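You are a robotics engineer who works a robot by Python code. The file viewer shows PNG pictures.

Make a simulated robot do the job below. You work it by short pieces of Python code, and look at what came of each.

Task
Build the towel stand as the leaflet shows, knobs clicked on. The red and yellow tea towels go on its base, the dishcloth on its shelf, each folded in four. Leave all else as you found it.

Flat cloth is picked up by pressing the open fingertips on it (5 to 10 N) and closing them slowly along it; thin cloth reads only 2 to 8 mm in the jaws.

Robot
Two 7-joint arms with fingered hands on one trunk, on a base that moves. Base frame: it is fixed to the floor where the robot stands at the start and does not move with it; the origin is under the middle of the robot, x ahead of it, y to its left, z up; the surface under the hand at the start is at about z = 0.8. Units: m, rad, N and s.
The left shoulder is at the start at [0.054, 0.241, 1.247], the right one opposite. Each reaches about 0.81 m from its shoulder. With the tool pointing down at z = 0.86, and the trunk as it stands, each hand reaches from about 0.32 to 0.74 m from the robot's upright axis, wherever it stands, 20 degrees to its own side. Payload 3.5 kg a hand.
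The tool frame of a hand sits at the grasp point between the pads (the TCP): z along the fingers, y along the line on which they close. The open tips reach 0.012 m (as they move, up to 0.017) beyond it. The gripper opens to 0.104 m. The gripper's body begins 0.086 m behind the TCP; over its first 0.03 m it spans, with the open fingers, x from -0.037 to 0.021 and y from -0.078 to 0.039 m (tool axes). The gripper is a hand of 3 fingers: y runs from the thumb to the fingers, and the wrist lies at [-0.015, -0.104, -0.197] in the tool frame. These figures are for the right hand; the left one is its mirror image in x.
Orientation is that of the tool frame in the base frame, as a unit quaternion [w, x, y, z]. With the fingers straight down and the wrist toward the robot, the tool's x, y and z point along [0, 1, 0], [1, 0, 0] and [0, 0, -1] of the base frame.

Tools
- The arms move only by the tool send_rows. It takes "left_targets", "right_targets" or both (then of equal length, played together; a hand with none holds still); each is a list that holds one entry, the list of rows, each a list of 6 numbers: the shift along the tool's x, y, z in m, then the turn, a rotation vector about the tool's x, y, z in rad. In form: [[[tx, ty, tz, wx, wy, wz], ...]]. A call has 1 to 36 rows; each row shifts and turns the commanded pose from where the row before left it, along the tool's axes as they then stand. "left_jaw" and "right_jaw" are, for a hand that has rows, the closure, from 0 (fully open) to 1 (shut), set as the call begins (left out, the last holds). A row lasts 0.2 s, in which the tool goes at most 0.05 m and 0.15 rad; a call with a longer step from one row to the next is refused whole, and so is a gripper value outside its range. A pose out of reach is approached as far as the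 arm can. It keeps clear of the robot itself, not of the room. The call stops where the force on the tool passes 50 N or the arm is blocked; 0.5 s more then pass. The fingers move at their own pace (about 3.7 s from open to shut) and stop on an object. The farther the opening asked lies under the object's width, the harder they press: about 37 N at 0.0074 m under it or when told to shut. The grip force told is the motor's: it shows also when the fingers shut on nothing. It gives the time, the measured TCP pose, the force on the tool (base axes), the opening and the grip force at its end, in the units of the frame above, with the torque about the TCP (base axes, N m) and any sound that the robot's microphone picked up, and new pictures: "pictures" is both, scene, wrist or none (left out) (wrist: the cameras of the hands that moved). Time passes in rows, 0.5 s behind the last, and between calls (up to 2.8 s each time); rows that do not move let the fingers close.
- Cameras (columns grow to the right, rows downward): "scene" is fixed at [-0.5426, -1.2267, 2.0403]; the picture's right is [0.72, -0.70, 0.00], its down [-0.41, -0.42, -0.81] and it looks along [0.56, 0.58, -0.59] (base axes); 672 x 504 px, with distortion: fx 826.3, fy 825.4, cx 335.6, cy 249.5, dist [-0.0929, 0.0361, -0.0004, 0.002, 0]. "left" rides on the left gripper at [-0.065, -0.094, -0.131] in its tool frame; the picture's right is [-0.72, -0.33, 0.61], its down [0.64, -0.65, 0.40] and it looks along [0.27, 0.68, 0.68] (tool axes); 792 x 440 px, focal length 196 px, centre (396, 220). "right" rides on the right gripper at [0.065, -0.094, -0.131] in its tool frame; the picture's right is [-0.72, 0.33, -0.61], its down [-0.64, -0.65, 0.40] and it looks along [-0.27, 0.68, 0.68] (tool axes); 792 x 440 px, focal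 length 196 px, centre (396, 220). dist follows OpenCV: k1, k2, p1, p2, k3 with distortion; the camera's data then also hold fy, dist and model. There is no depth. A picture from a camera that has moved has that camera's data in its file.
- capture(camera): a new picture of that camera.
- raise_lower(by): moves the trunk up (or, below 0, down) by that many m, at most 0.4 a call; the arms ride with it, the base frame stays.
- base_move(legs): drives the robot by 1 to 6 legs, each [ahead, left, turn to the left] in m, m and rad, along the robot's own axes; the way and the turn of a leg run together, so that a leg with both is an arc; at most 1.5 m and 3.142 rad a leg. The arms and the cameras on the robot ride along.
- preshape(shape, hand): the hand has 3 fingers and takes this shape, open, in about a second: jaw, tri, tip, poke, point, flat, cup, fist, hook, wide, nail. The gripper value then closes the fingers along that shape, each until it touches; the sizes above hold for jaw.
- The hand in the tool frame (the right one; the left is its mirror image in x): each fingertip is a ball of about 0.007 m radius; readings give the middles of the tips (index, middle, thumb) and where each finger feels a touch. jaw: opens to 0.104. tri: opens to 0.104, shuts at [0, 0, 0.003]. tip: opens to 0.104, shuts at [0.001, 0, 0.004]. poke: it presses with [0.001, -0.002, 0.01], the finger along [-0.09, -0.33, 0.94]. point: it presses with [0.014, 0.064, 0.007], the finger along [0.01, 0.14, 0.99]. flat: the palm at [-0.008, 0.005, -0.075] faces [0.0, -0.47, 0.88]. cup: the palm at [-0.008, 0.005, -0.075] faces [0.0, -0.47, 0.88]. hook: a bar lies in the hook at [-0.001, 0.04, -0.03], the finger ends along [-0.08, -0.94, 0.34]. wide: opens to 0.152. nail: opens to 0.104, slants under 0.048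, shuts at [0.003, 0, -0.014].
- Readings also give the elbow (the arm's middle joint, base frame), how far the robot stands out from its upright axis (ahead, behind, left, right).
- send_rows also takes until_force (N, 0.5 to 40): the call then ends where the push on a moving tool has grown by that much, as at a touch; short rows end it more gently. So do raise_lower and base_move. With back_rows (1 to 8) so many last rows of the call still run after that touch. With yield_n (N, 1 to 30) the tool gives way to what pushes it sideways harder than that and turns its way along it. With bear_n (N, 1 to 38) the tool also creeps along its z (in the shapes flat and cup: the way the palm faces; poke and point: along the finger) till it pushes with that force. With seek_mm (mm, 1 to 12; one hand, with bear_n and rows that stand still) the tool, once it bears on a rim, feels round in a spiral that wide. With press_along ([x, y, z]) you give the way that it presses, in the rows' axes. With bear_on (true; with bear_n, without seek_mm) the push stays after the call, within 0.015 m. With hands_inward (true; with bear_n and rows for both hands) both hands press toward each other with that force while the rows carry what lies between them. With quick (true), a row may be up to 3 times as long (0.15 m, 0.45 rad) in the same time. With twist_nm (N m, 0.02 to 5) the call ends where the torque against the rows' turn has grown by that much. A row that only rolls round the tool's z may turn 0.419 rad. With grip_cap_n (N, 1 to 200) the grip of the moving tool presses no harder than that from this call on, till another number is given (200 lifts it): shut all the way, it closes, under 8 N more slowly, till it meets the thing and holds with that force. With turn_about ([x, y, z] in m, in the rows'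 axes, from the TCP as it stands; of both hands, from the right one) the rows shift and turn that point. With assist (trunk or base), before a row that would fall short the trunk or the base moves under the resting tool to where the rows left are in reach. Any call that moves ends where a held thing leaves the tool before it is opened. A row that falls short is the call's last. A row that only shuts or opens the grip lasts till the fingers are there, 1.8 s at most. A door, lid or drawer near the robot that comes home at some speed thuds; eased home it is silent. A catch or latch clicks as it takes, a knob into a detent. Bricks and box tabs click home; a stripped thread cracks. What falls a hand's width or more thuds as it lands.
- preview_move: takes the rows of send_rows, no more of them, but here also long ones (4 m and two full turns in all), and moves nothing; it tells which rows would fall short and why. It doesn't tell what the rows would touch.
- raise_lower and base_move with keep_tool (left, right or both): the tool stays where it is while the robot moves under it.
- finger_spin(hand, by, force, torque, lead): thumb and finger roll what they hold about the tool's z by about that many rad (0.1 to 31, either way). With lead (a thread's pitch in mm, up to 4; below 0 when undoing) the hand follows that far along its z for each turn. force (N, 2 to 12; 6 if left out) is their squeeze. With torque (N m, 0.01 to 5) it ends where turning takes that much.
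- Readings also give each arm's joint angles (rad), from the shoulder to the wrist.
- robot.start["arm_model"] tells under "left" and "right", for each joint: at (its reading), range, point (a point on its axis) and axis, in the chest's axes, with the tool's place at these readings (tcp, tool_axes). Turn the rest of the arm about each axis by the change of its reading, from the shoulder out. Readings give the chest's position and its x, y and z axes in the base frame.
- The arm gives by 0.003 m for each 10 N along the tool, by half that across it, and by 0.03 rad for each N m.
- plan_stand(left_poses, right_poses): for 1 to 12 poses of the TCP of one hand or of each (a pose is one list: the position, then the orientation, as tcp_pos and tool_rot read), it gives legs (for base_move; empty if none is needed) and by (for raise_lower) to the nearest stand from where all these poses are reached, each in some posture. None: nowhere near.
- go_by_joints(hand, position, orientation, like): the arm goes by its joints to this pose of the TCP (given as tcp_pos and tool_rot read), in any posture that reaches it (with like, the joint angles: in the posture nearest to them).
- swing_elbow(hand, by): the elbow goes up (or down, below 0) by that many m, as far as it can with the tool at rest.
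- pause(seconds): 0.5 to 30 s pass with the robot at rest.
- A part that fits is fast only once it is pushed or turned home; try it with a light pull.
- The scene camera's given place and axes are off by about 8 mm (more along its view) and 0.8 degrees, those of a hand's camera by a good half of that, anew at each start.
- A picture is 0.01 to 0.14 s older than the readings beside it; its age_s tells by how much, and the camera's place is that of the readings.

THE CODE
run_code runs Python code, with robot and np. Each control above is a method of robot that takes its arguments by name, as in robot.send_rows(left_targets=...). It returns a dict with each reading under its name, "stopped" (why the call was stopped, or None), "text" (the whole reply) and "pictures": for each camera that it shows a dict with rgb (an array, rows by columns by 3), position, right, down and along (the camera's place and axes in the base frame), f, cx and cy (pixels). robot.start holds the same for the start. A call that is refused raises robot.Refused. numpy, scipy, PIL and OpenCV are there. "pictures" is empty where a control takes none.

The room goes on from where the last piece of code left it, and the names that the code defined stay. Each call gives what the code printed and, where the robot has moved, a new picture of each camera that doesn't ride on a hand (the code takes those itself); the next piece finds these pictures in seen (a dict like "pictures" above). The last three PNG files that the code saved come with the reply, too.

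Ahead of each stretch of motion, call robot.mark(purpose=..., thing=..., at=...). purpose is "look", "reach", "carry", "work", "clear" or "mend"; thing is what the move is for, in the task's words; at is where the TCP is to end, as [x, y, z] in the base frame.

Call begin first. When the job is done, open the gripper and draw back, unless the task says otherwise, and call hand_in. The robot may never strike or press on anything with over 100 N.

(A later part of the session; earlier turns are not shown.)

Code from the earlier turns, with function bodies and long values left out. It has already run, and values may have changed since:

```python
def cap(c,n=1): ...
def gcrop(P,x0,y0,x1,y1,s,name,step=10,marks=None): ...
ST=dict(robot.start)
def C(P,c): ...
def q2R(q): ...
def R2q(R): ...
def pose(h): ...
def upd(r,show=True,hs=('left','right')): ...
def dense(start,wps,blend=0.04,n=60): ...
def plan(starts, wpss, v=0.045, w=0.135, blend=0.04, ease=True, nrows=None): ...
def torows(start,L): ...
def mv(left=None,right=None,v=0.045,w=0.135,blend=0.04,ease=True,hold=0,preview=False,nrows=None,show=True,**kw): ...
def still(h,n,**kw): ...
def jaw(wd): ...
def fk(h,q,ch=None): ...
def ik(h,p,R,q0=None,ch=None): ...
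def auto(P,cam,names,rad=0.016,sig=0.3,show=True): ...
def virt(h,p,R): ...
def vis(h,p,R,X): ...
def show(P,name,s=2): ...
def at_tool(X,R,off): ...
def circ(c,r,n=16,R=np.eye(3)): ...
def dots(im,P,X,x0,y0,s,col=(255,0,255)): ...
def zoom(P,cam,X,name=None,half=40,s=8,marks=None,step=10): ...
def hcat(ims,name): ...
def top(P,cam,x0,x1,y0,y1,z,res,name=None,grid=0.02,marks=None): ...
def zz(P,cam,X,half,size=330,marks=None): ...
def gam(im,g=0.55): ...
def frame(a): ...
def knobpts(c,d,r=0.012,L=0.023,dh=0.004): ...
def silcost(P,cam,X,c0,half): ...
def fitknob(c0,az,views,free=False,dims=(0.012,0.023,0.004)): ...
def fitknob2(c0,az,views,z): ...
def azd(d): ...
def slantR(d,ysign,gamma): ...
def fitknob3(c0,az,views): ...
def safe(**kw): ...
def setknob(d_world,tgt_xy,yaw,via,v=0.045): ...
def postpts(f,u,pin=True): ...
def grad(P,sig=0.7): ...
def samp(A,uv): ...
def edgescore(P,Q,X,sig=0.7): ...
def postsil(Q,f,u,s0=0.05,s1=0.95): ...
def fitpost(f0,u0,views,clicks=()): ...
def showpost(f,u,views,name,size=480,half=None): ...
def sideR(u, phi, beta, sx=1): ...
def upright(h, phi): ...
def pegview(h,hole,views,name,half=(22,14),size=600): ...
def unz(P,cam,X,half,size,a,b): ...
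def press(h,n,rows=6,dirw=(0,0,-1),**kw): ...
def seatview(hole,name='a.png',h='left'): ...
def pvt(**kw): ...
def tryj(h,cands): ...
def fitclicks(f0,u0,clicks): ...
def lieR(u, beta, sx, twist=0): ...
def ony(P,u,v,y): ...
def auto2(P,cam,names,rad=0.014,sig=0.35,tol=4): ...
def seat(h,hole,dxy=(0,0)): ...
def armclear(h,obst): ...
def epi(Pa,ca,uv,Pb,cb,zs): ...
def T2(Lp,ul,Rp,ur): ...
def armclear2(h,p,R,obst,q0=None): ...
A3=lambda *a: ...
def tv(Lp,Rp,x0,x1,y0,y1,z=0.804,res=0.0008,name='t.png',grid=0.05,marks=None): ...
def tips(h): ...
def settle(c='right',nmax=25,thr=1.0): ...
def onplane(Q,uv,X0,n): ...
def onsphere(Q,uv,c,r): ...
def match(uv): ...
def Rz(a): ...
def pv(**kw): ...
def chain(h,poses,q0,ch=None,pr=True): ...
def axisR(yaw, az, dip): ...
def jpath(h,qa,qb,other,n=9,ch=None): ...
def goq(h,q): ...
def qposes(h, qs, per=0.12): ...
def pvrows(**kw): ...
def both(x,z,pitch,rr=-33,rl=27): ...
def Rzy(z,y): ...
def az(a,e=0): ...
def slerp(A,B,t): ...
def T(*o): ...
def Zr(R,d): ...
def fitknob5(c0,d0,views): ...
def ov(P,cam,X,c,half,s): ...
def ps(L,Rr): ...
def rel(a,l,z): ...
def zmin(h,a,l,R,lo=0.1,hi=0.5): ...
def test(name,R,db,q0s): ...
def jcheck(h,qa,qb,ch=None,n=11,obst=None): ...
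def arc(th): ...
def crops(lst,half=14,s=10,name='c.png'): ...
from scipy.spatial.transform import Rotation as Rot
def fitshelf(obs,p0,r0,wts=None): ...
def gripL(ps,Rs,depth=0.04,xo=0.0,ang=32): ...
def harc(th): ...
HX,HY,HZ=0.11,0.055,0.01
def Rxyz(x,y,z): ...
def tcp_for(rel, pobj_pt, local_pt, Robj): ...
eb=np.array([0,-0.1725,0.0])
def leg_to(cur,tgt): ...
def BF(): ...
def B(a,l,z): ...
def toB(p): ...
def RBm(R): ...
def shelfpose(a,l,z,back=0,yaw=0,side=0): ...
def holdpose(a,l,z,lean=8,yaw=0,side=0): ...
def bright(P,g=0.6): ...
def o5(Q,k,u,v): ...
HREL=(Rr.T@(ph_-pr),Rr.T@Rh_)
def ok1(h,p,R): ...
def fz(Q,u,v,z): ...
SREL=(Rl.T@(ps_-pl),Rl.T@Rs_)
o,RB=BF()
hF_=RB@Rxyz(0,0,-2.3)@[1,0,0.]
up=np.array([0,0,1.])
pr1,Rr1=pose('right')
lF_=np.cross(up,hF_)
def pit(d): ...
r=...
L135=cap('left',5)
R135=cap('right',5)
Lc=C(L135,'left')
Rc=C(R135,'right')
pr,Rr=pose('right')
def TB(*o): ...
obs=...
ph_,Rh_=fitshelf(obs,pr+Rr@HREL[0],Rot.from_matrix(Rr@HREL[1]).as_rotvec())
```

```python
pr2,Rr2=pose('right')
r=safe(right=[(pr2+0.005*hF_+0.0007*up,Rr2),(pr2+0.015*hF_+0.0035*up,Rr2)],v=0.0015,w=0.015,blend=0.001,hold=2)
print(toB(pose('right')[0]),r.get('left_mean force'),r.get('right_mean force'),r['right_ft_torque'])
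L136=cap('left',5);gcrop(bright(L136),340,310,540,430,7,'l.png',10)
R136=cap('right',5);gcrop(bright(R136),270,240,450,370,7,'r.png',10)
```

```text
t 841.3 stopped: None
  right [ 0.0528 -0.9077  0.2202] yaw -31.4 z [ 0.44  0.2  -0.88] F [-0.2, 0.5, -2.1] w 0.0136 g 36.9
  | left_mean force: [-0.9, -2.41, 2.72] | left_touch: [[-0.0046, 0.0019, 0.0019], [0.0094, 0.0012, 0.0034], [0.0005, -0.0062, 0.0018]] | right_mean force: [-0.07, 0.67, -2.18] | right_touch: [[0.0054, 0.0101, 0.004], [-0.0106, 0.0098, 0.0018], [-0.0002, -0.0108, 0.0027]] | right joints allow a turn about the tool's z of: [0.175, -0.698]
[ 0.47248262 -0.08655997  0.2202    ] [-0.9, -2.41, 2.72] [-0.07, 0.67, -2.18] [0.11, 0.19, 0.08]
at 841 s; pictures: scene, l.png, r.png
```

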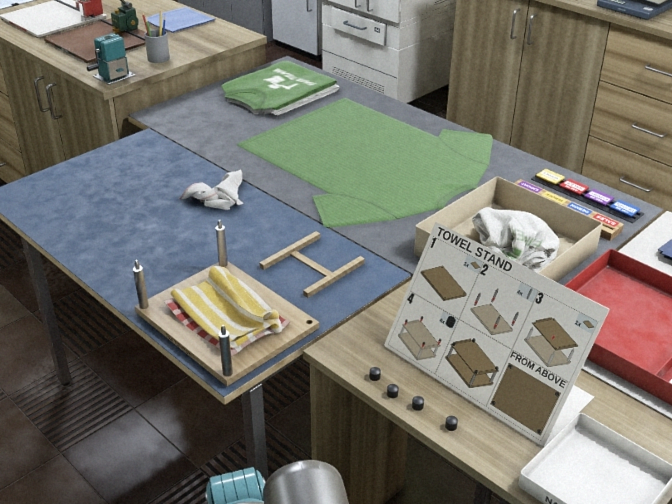

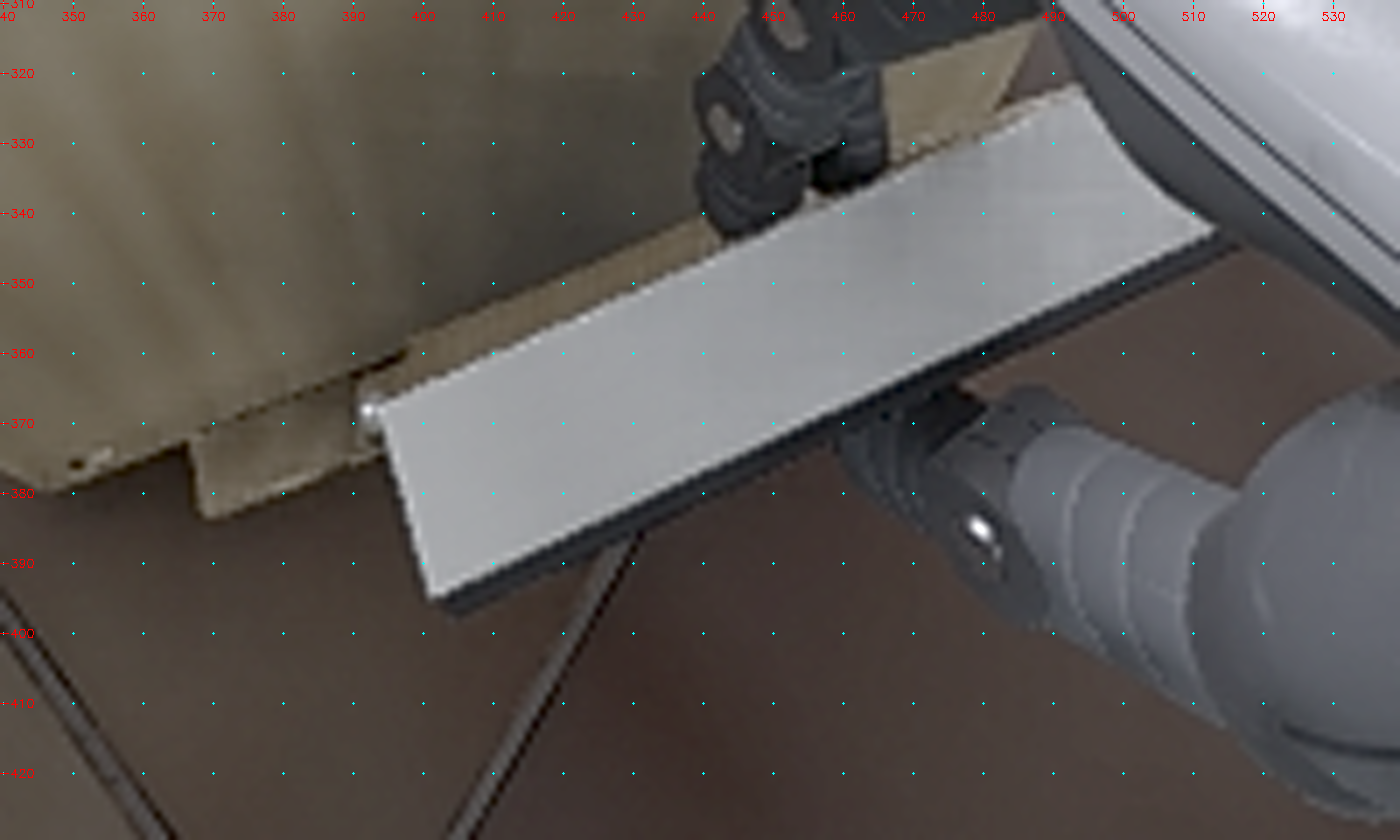

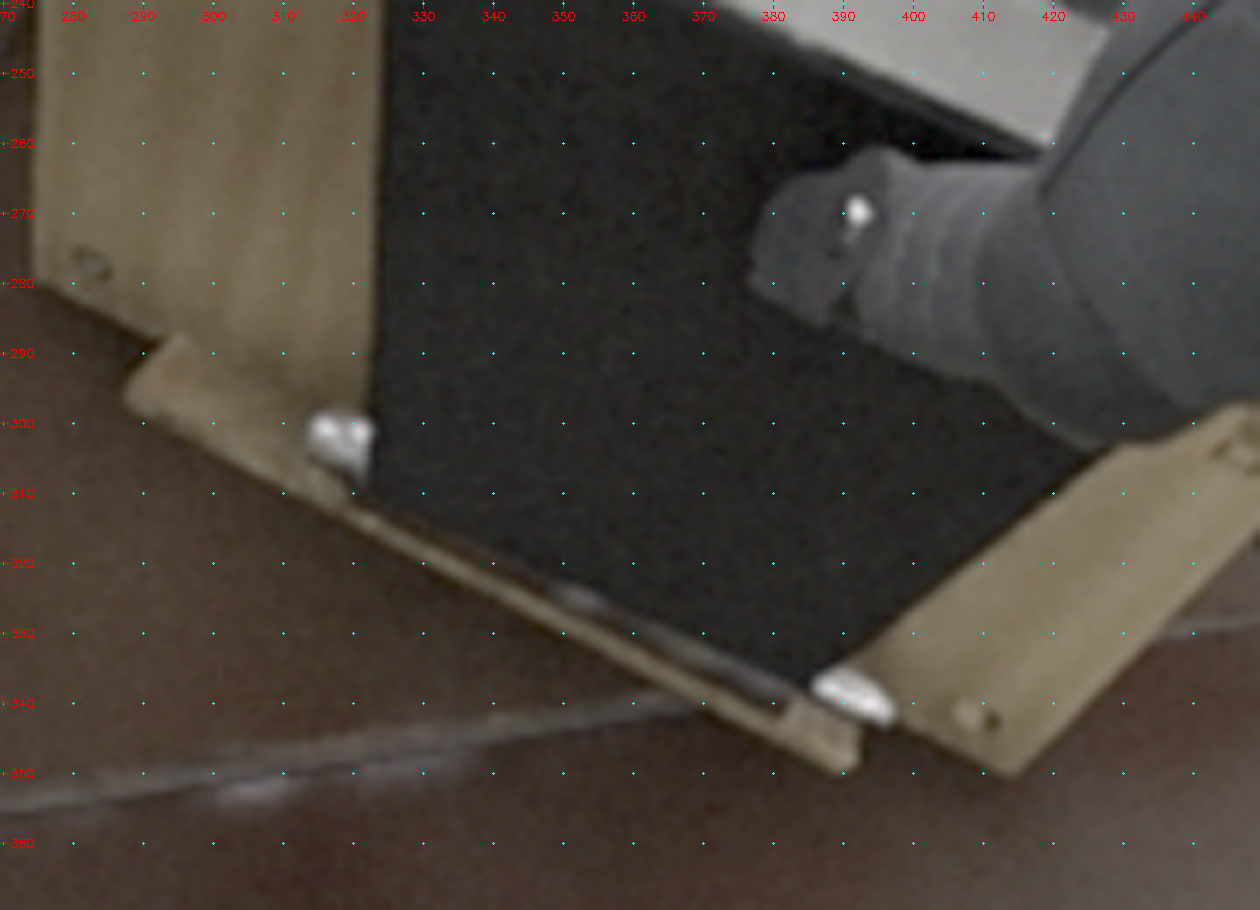

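```python
pl,Rl=pose('left');pr,Rr=pose('right')
hS=RB@Rxyz(0,0,-2.6)@[1,0,0.];lS=np.cross(up,hS)
foot=B(0.5445+0.004,-0.06,0)
def piv(d,dz=0):
    Q=Rot.from_rotvec(lS*np.radians(d)).as_matrix();return foot+Q@(pl-foot)+dz*up,Q@Rl
print(toB(piv(10)[0]),pv(left=[piv(10,0.001)]))
chain('left',[(pl,Rl),piv(5),piv(10)],np.array(ST['left_joint angles']))
robot.mark(purpose='work',thing='fallen post',at=[float(v) for v in piv(10)[0]])
r=safe(left=[piv(3,0.0007),piv(10,0.0012)],right=[(pr+0.0005*hF_,Rr),(pr+0.003*hF_+0.002*up,Rr)],v=0.005,w=0.02,blend=0.001,hold=2)
print(toB(pose('left')[0]),r.get('left_mean force'),r.get('right_mean force'),r['left_joint angles'])
R137=cap('right',5);gcrop(bright(R137),270,240,450,370,7,'r.png',10)
L137=cap('left',5);gcrop(bright(L137),340,310,540,430,7,'l.png',10)
```

```text
[ 0.58639042 -0.06176897  0.30108743] OK
[ 0.119 -0.914  0.303] [ 0.57 -0.04 -0.67  1.01 -0.26 -0.16  1.09] 0.0 0.0 elbow [-0.01 -0.53  0.6 ] forearm down 33
[ 0.142 -0.928  0.303] [ 0.72 -0.01 -0.8   0.92 -0.05 -0.23  1.11] 0.0 0.0 elbow [ 0.03 -0.55  0.61] forearm down 33
[ 0.164 -0.942  0.301] [ 0.9  -0.03 -0.97  0.74  0.24 -0.24  1.08] 0.0 0.0 elbow [ 0.06 -0.58  0.63] forearm down 36
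t 844.4 stopped: None
  left [ 0.1648 -0.9403  0.2997] yaw -29.1 z [-0.33 -0.46 -0.82] F [0.5, 0.0, -0.6] w 0.0057 g 37.0
  right [ 0.0549 -0.909   0.2221] yaw -31.3 z [ 0.44  0.2  -0.88] F [0.2, 2.0, -1.0] w 0.0139 g 37.2
  | left_mean force: [0.16, -0.27, -0.46] | left_touch: [[-0.0042, 0.0025, 0.0018], [0.0102, 0.0016, 0.0031], [0.0004, -0.006, 0.0012]] | right_mean force: [-0.26, 2.11, 0.85] | right_touch: [[0.0057, 0.0101, 0.0037], [-0.0109, 0.0103, 0.0012], [-0.0006, -0.0102, 0.003]] | left joints allow a turn about the tool's z of: [0.349, -1.047] | right joints allow a turn about the tool's z of: [0.175, -0.698]
[ 0.58614458 -0.06033559  0.2997    ] [0.16, -0.27, -0.46] [-0.26, 2.11, 0.85] [0.927, -0.016, -1.045, 0.731, 0.185, -0.239, 1.215]
at 844 s; pictures: scene, r.png, l.png
```

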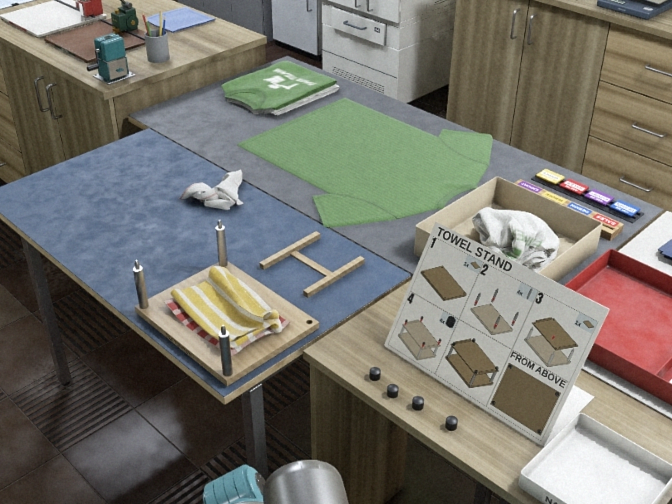

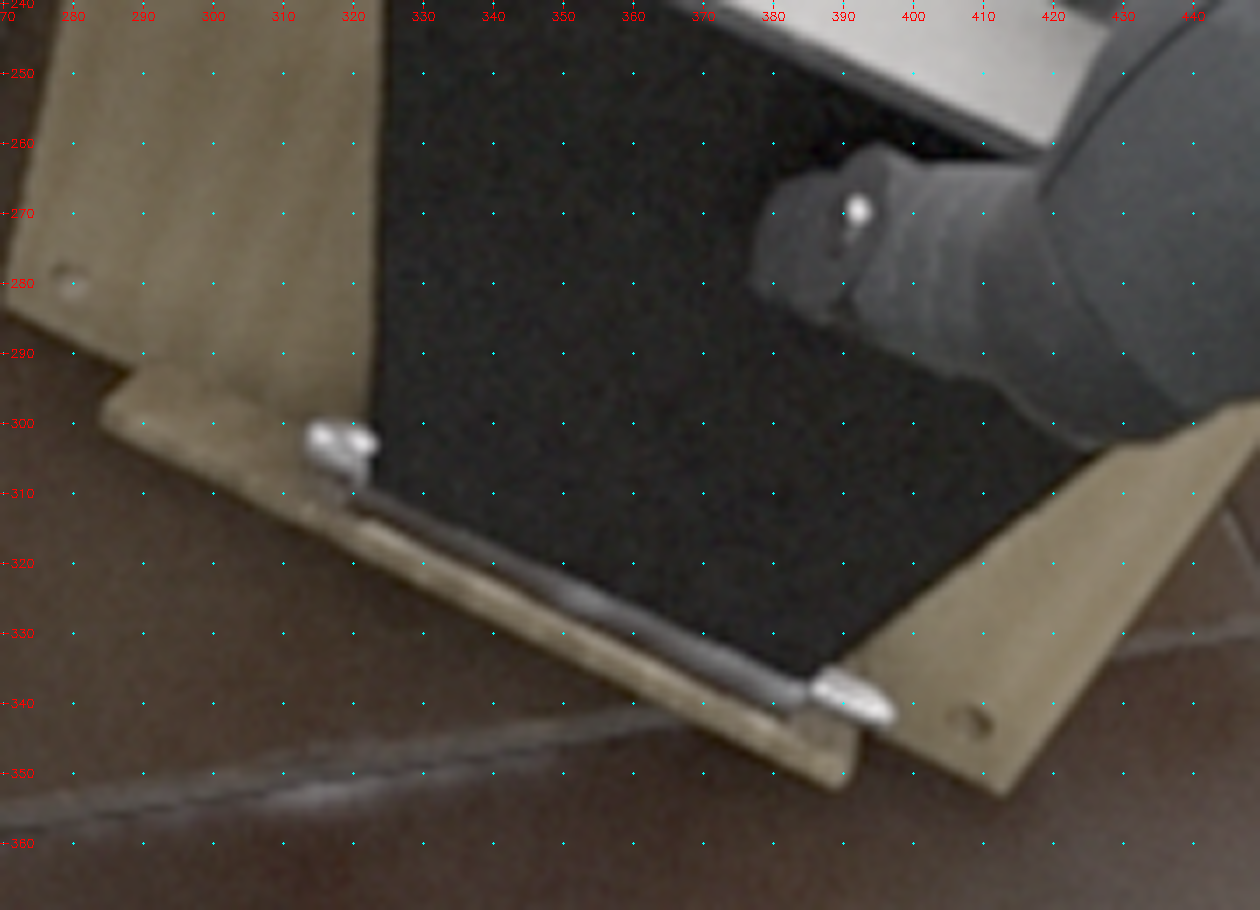

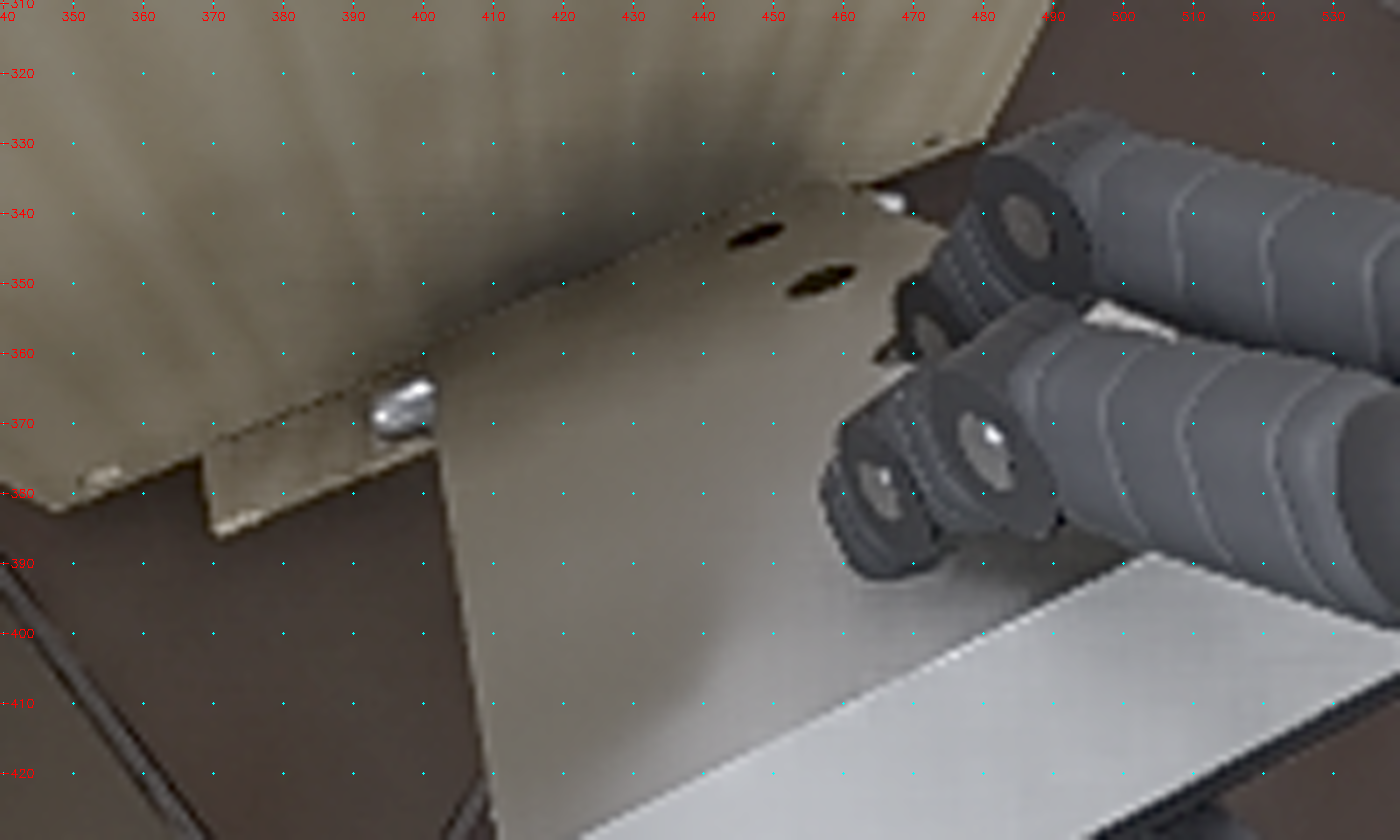

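```python
pr,Rr=pose('right')
HREL0=HREL
WR=[(pr+0.012*up,Rr),(pr+0.035*up-0.02*hF_,Rr),holdpose(0.49,-0.20,0.13,20,-1.7)]
robot.mark(purpose='clear',thing='fallen post',at=[float(v) for v in WR[-1][0]])
chain('right',[(pr,Rr)]+WR,np.array(ST['right_joint angles']))
r=safe(right=WR,v=0.012,w=0.04,blend=0.008)
print(r['right_joint angles'],r['left_wrist_force'])
R138=cap('right',5);gcrop(bright(R138),80,140,440,380,4,'r.png',20)
L138=cap('left',5);gcrop(bright(L138),320,160,600,420,4,'l.png',20)
```

```text
[ 0.055 -0.909  0.222] [ 0.4   0.01 -0.38  0.76  0.12  0.36  0.35] 0.0 0.0 elbow [-0.27 -0.9   0.59] forearm down 58
[ 0.055 -0.909  0.234] [ 0.35  0.03 -0.37  0.89  0.12  0.28  0.33] 0.0 0.0 elbow [-0.29 -0.89  0.59] forearm down 53
[ 0.038 -0.899  0.257] [ 0.21  0.04 -0.34  1.12  0.11  0.18  0.31] 0.0 0.0 elbow [-0.33 -0.88  0.6 ] forearm down 48
[-0.057 -0.981  0.313] [-0.04  0.38 -0.3   1.47  0.19  0.24  0.45] 0.0 0.0 elbow [-0.43 -0.94  0.64] forearm down 47
t 848.1 stopped: None
  right [-0.0567 -0.9803  0.3119] yaw -31.3 z [ 0.5   0.17 -0.85] F [0.4, 1.3, -3.6] w 0.0139 g 36.5
  | left_touch: [[-0.0055, 0.0026, 0.0011], [0.011, 0.0017, 0.003], [0.0004, -0.0064, 0.0021]] | right_touch: [[0.0059, 0.0102, 0.0044], [-0.011, 0.0096, 0.0025], [0.0003, -0.0105, 0.0028]] | right joints allow a turn about the tool's z of: [0.524, -4.712]
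[-0.038, 0.386, -0.312, 1.471, 0.199, 0.243, 0.438] [2.6, 3.8, 1.4]
at 848 s; pictures: scene, r.png, l.png
```

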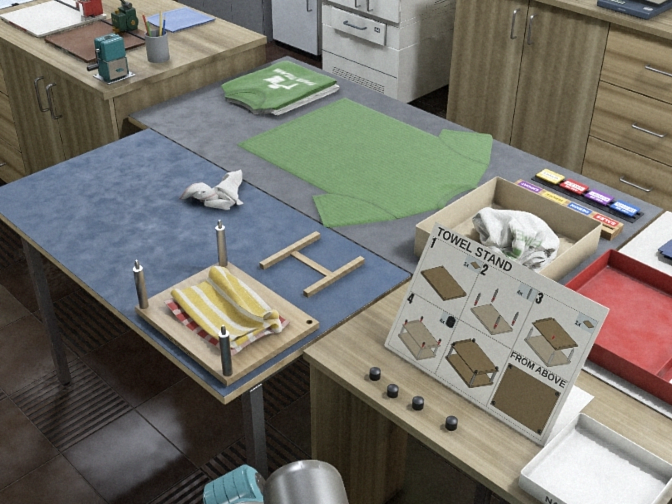

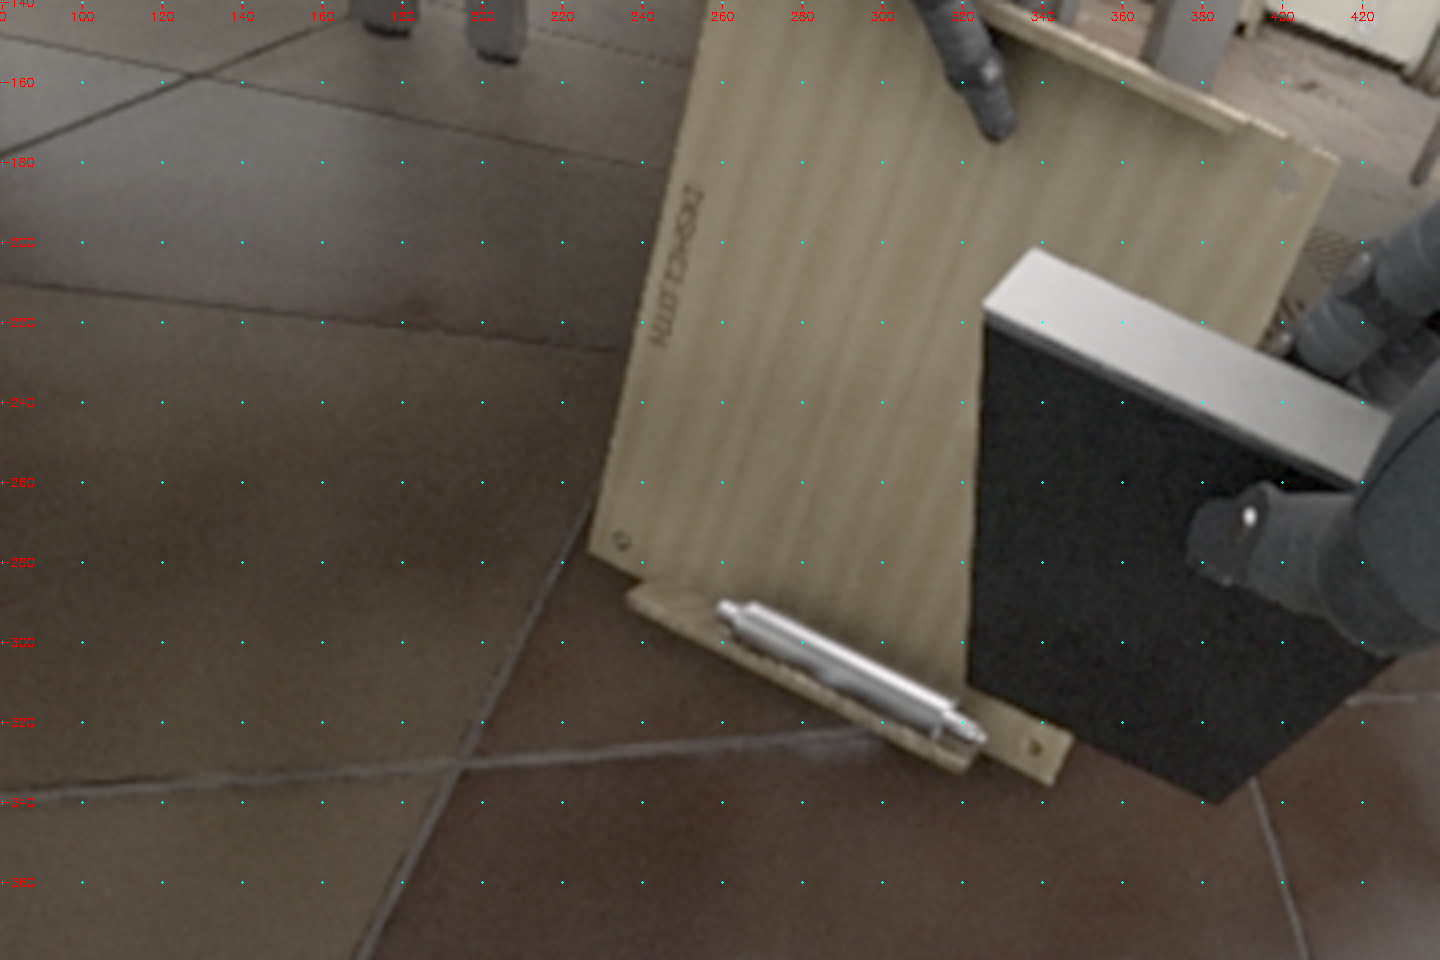

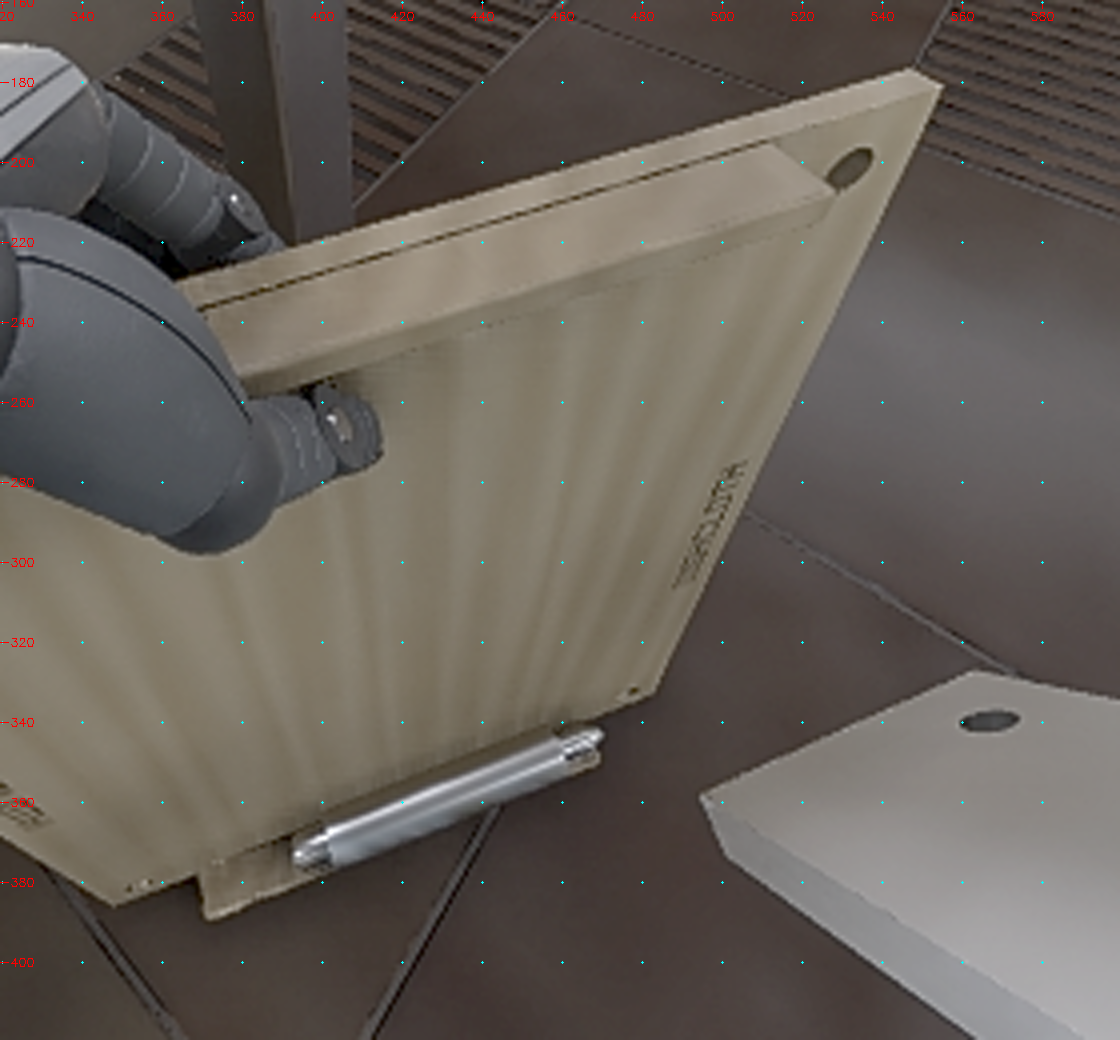

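```python
pl,Rl=pose('left')
def tl(d): return Rot.from_rotvec(lS*np.radians(d)).as_matrix()@Rl
WL=[(pl+0.007*up,tl(0.5)),(pl+0.04*up-0.01*hS,tl(8))]
robot.mark(purpose='carry',thing='fallen post',at=[float(v) for v in WL[-1][0]])
chain('left',[(pl,Rl)]+WL,np.array(ST['left_joint angles']))
r=safe(left=WL,v=0.004,w=0.02,blend=0.002,hold=2)
print(r['left_joint angles'],r['left_mean force'])
R139=cap('right',5);gcrop(bright(R139),160,100,480,380,4,'r.png',20)
L139=cap('left',5);gcrop(bright(L139),320,160,600,420,4,'l.png',20)
```

```text
[ 0.166 -0.938  0.299] [ 0.93 -0.01 -1.06  0.73  0.2  -0.24  1.21] 0.0 0.0 elbow [ 0.07 -0.58  0.63] forearm down 37
[ 0.166 -0.938  0.306] [ 0.93  0.02 -1.06  0.8   0.22 -0.29  1.21] 0.0 0.0 elbow [ 0.07 -0.57  0.63] forearm down 35
[ 0.158 -0.932  0.339] [ 0.96  0.11 -1.1   1.05  0.41 -0.55  1.18] 0.0 0.0 elbow [ 0.09 -0.55  0.63] forearm down 25
t 851.2 stopped: None
  left [ 0.1558 -0.9331  0.3359] yaw -29.3 z [-0.43 -0.4  -0.81] F [0.7, 2.4, -8.2] w 0.0057 g 36.9
  | left_mean force: [0.72, 2.53, -8.91] | left_touch: [[-0.006, 0.002, 0.0021], [0.0124, 0.0028, 0.0032], [0.0013, -0.0062, 0.0028]] | right_mean force: [0.7, 0.87, -3.74] | right_touch: [[0.0056, 0.0094, 0.0044], [-0.0108, 0.0096, 0.0021], [0.001, -0.0117, 0.0031]] | left joints allow a turn about the tool's z of: [0.349, -1.222]
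[0.958, 0.108, -1.107, 1.037, 0.4, -0.532, 1.187] [0.72, 2.53, -8.91]
at 851 s; pictures: scene, r.png, l.png
```

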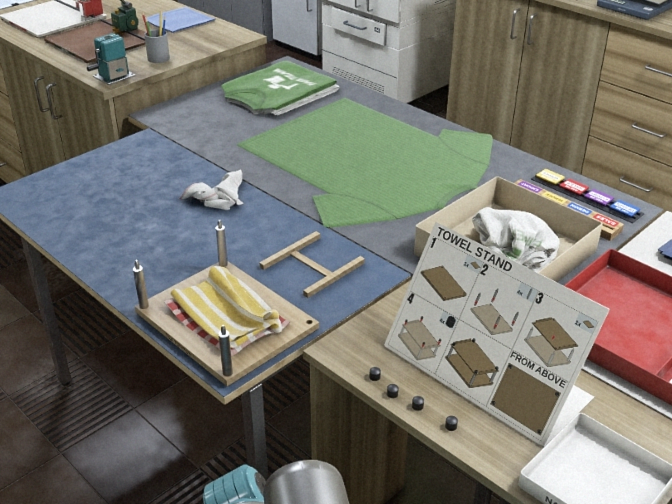

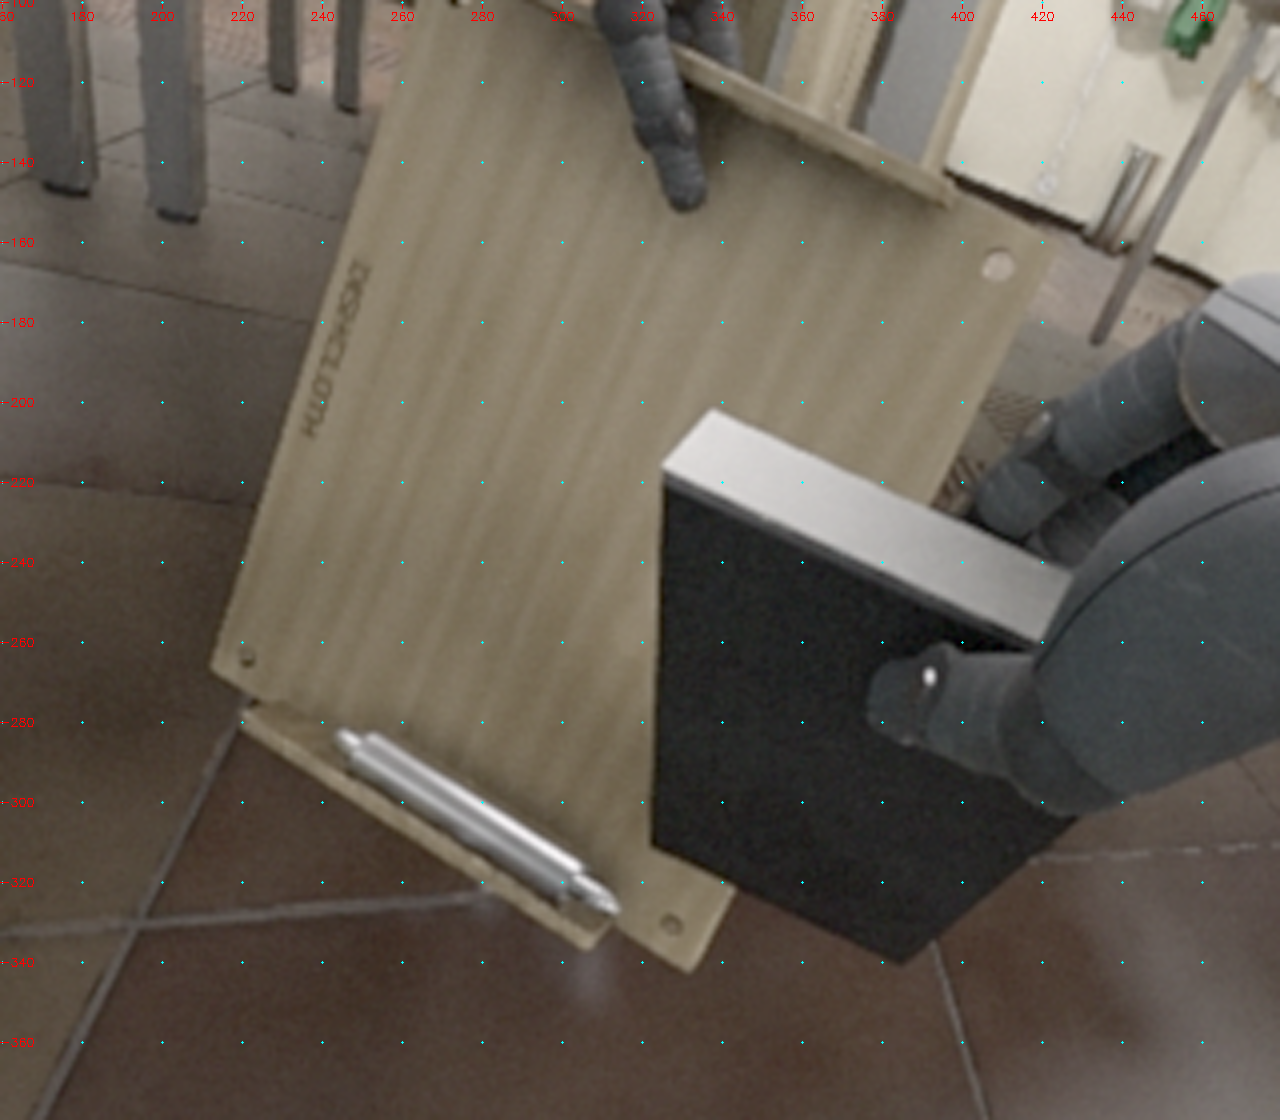

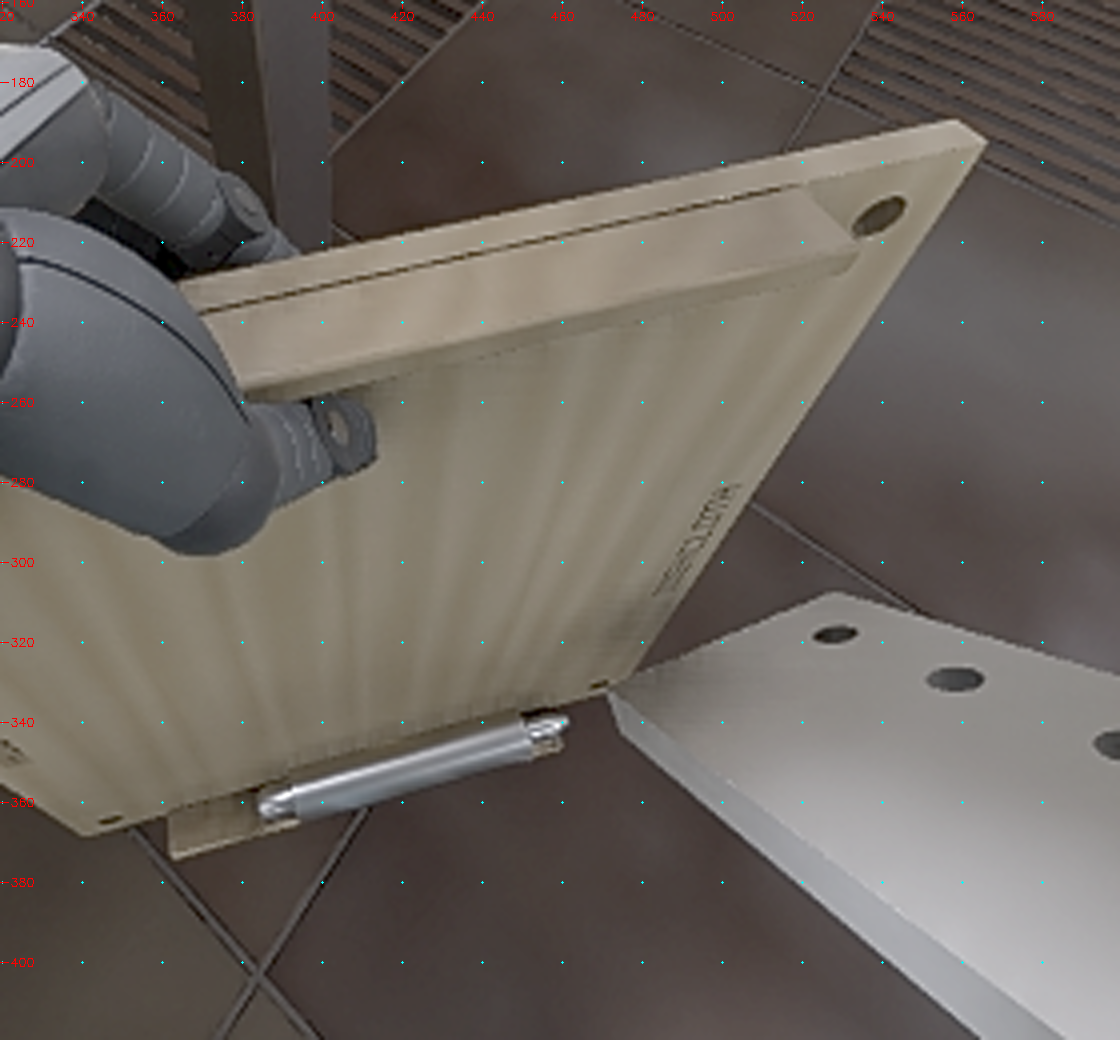

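```python
Lc=C(L139,'left');Rc=C(R139,'right');pl,Rl=pose('left');pr,Rr=pose('right')
obs=[o5(Rc,'NR',221.3,264.3),o5(Rc,'FR',328.2,331),o5(Rc,'FL',409.5,166.3),o5(Rc,(-0.135,-0.1725,0),212.5,267),o5(Rc,(0.135,-0.1725,0),332.3,343),o5(Lc,'FL',540.5,214),o5(Lc,'FR',469.8,331.2),o5(Lc,'NR',347.7,365),o5(Lc,(0.135,0.1725,0),566.7,195.5),o5(Lc,(-0.095,-0.1665,0.015),363,375)]
ps_,Rs_=fitshelf(obs,pl+Rl@SREL[0],Rot.from_matrix(Rl@SREL[1]).as_rotvec())
SREL=(Rl.T@(ps_-pl),Rl.T@Rs_);print(np.round(SREL[1],3))
print('low edge',np.round(toB(ps_+Rs_@eb),4)); print(np.round(BF()[1].T@Rs_,3)); print('tcp in shelf',np.round(Rs_.T@(pl-ps_),4))
print('back tilt',np.degrees(np.arcsin(Rs_[2,2])),'side',np.degrees(np.arcsin(Rs_[2,0])))
```

```text
res mm [ 0.2  0.4  0.9  0.7  1.  -0.6 -0.2  1.6  0.9  0.7 -0.8  0.4 -0.8  0.8 -1.5  2.8  1.1 -1.1 -2.1 -3.5]
[[-0.803 -0.59   0.082]
 [-0.113  0.015 -0.993]
 [ 0.585 -0.807 -0.079]]
low edge [ 0.4989 -0.0451  0.0429]
[[-0.12   0.231 -0.965]
 [-0.993 -0.042  0.114]
 [-0.014  0.972  0.234]]
tcp in shelf [-0.      0.1304 -0.0061]
back tilt 13.551356963013585 side -0.7969587804218636
at 851 s; pictures: none, as the robot has not moved
```

```python
WL=[shelfpose(0.46,0.01,0.12,15,-4),shelfpose(0.42,0.11,0.25,16,0)]
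WR=[holdpose(0.49,-0.27,0.17,24,-1),holdpose(0.50,-0.36,0.25,32,0)]
chain('left',[(pl,Rl)]+WL,np.array(ST['left_joint angles']));chain('right',[(pr,Rr)]+WR,np.array(ST['right_joint angles']))
robot.mark(purpose='carry',thing='fallen post',at=[0.43,0.34,1.16])
r=safe(left=WL,right=WR,v=0.016,w=0.04,blend=0.05)
print(r['left_joint angles'],r['right_joint angles'],toB(pose('left')[0]))
L140=cap('left',3);show(bright(L140),'l.png',2)
```

```text
[ 0.156 -0.933  0.336] [ 0.96  0.11 -1.11  1.04  0.4  -0.53  1.19] 0.0 0.0 elbow [ 0.09 -0.55  0.63] forearm down 26
[ 0.16  -0.864  0.411] [ 0.85  0.42 -1.02  1.63  0.38 -0.83  1.32] 0.0 0.0 elbow [ 0.11 -0.45  0.64] forearm down 10
[ 0.181 -0.754  0.539] [ 0.82  0.86 -0.85  2.23  0.59 -1.07  1.46] 0.0 0.0 elbow [ 0.14 -0.34  0.7 ] forearm down -3
[-0.057 -0.981  0.311] [-0.04  0.39 -0.31  1.47  0.2   0.24  0.44] 0.0 0.0 elbow [-0.43 -0.94  0.64] forearm down 47
[-0.103 -1.037  0.347] [-0.15  0.57 -0.25  1.54  0.24  0.38  0.53] 0.0 0.0 elbow [-0.47 -0.98  0.67] forearm down 50
[-0.159 -1.11   0.412] [-0.34  0.77 -0.07  1.56  0.29  0.65  0.63] 0.0 0.0 elbow [-0.5  -1.02  0.73] forearm down 55
t 855.5 stopped: None
  left [ 0.1815 -0.7552  0.5396] yaw -22.8 z [-0.42 -0.43 -0.8 ] F [1.0, 2.1, -9.2] w 0.0059 g 36.9
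  right [-0.1608 -1.1103  0.4119] yaw -30.1 z [ 0.64  0.09 -0.76] F [0.5, 1.2, -4.4] w 0.0139 g 37.0
  | left_touch: [[-0.0062, 0.0017, 0.0014], [0.0121, 0.0032, 0.0029], [0.0004, -0.006, 0.0027]] | right_touch: [[0.0057, 0.0101, 0.0042], [-0.0105, 0.0103, 0.0016], [0.0002, -0.0108, 0.0032]] | left joints allow a turn about the tool's z of: [0.698, -1.92] | right joints allow a turn about the tool's z of: [1.222, -4.014]
[0.822, 0.853, -0.834, 2.222, 0.611, -1.08, 1.445] [-0.347, 0.771, -0.073, 1.562, 0.307, 0.649, 0.618] [0.5103578  0.10936198 0.5396    ]
at 855 s; pictures: scene, l.png
```

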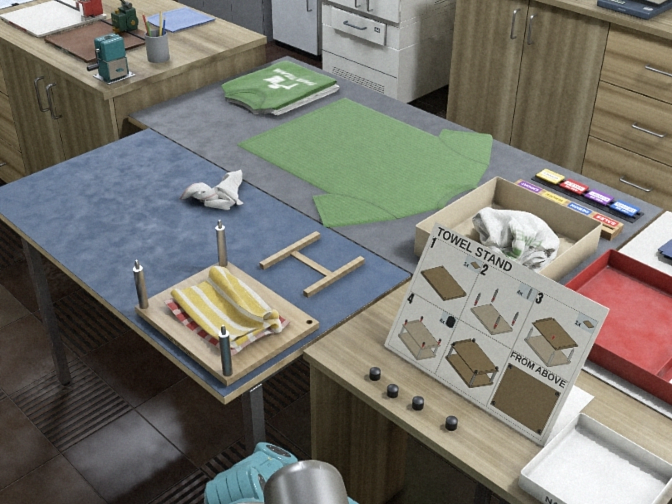

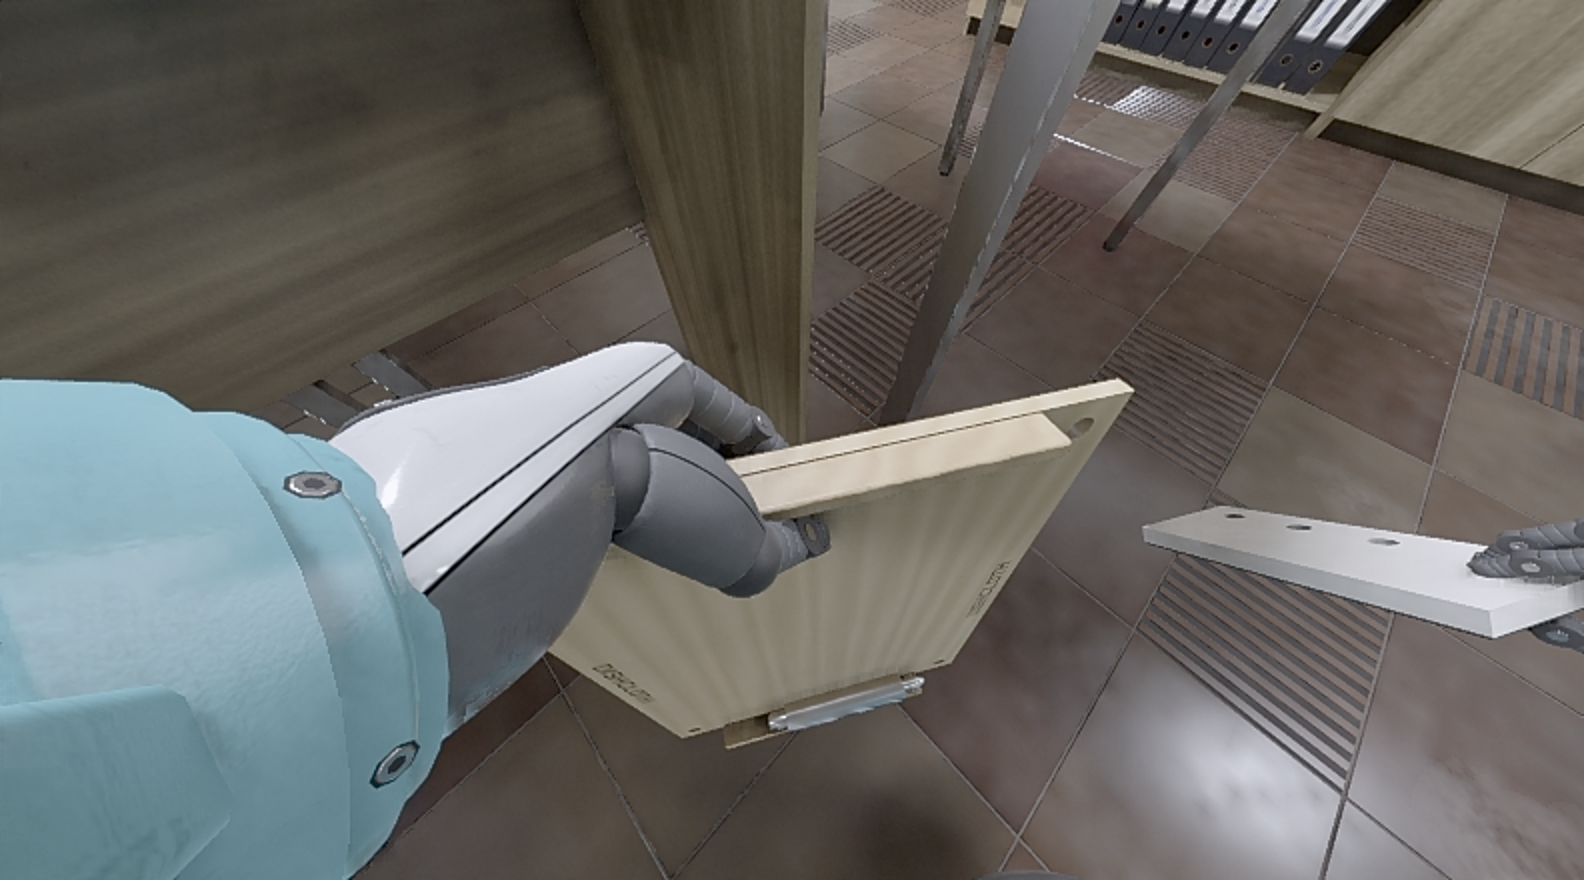

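```python
r=robot.raise_lower(by=0.39);upd(r);print(r['chest position'],r['left_joint angles'],r['right_joint angles'])
pl,Rl=pose('left');pr,Rr=pose('right')
WL=[shelfpose(0.42,0.17,0.78,16,0),shelfpose(0.43,0.235,0.86,16,0)]
WR=[holdpose(0.51,-0.36,0.76,36,0),holdpose(0.52,-0.36,0.845,40,0)]
chain('left',[(pl,Rl)]+WL,np.array(ST['left_joint angles']));chain('right',[(pr,Rr)]+WR,np.array(ST['right_joint angles']))
print(pv(left=WL,right=WR))
print([np.round(w[0],3) for w in WL])
L141=cap('left',3);show(bright(L141),'l.png',2)
```

```text
t 860.8 stopped: None
  left [ 0.1818 -0.7548  0.9291] yaw -22.4 z [-0.42 -0.44 -0.8 ] F [0.8, 1.9, -8.0] w 0.0059 g 36.8
  right [-0.1605 -1.1098  0.8015] yaw -30.2 z [ 0.65  0.09 -0.76] F [0.2, 0.5, -4.1] w 0.0139 g 37.2
  | left_touch: [[-0.0066, 0.0025, 0.002], [0.0124, 0.003, 0.0031], [-0.0001, -0.0056, 0.0019]] | right_touch: [[0.0064, 0.0106, 0.0035], [-0.0117, 0.0102, 0.0021], [0.0002, -0.0105, 0.0036]]
[-0.2991, -0.6131, 1.2963] [0.606, 0.518, -0.672, 1.641, 0.789, -1.114, 1.012] [-0.25, 0.819, -0.344, 1.358, 0.312, 0.483, 0.738]
[ 0.182 -0.755  0.929] [ 0.61  0.52 -0.67  1.64  0.79 -1.11  1.01] 0.0 0.0 elbow [ 0.04 -0.37  1.07] forearm down -7
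[ 0.21  -0.702  1.069] [ 0.78  0.69 -0.52  1.84  1.04 -1.4   1.05] 0.0 0.0 elbow [ 0.08 -0.34  1.13] forearm down -25
[ 0.251 -0.65   1.149] [ 0.94  0.78 -0.42  1.74  1.23 -1.55  0.95] 0.0 0.0 elbow [ 0.1  -0.33  1.17] forearm down -33
[-0.16  -1.11   0.802] [-0.25  0.82 -0.34  1.36  0.31  0.48  0.74] 0.0 0.0 elbow [-0.54 -1.    1.08] forearm down 45
[-0.16  -1.11   0.914] [-0.57  0.93  0.01  1.8   0.38  0.29  0.74] 0.0 0.0 elbow [-0.59 -1.    1.13] forearm down 31
[-0.161 -1.109  0.99 ] [-0.76  0.95  0.28  2.01  0.4   0.22  0.77] 0.0 0.0 elbow [-0.61 -1.    1.16] forearm down 23
OK
[array([ 0.21 , -0.702,  1.069]), array([ 0.251, -0.65 ,  1.149])]
at 861 s; pictures: scene, l.png
```

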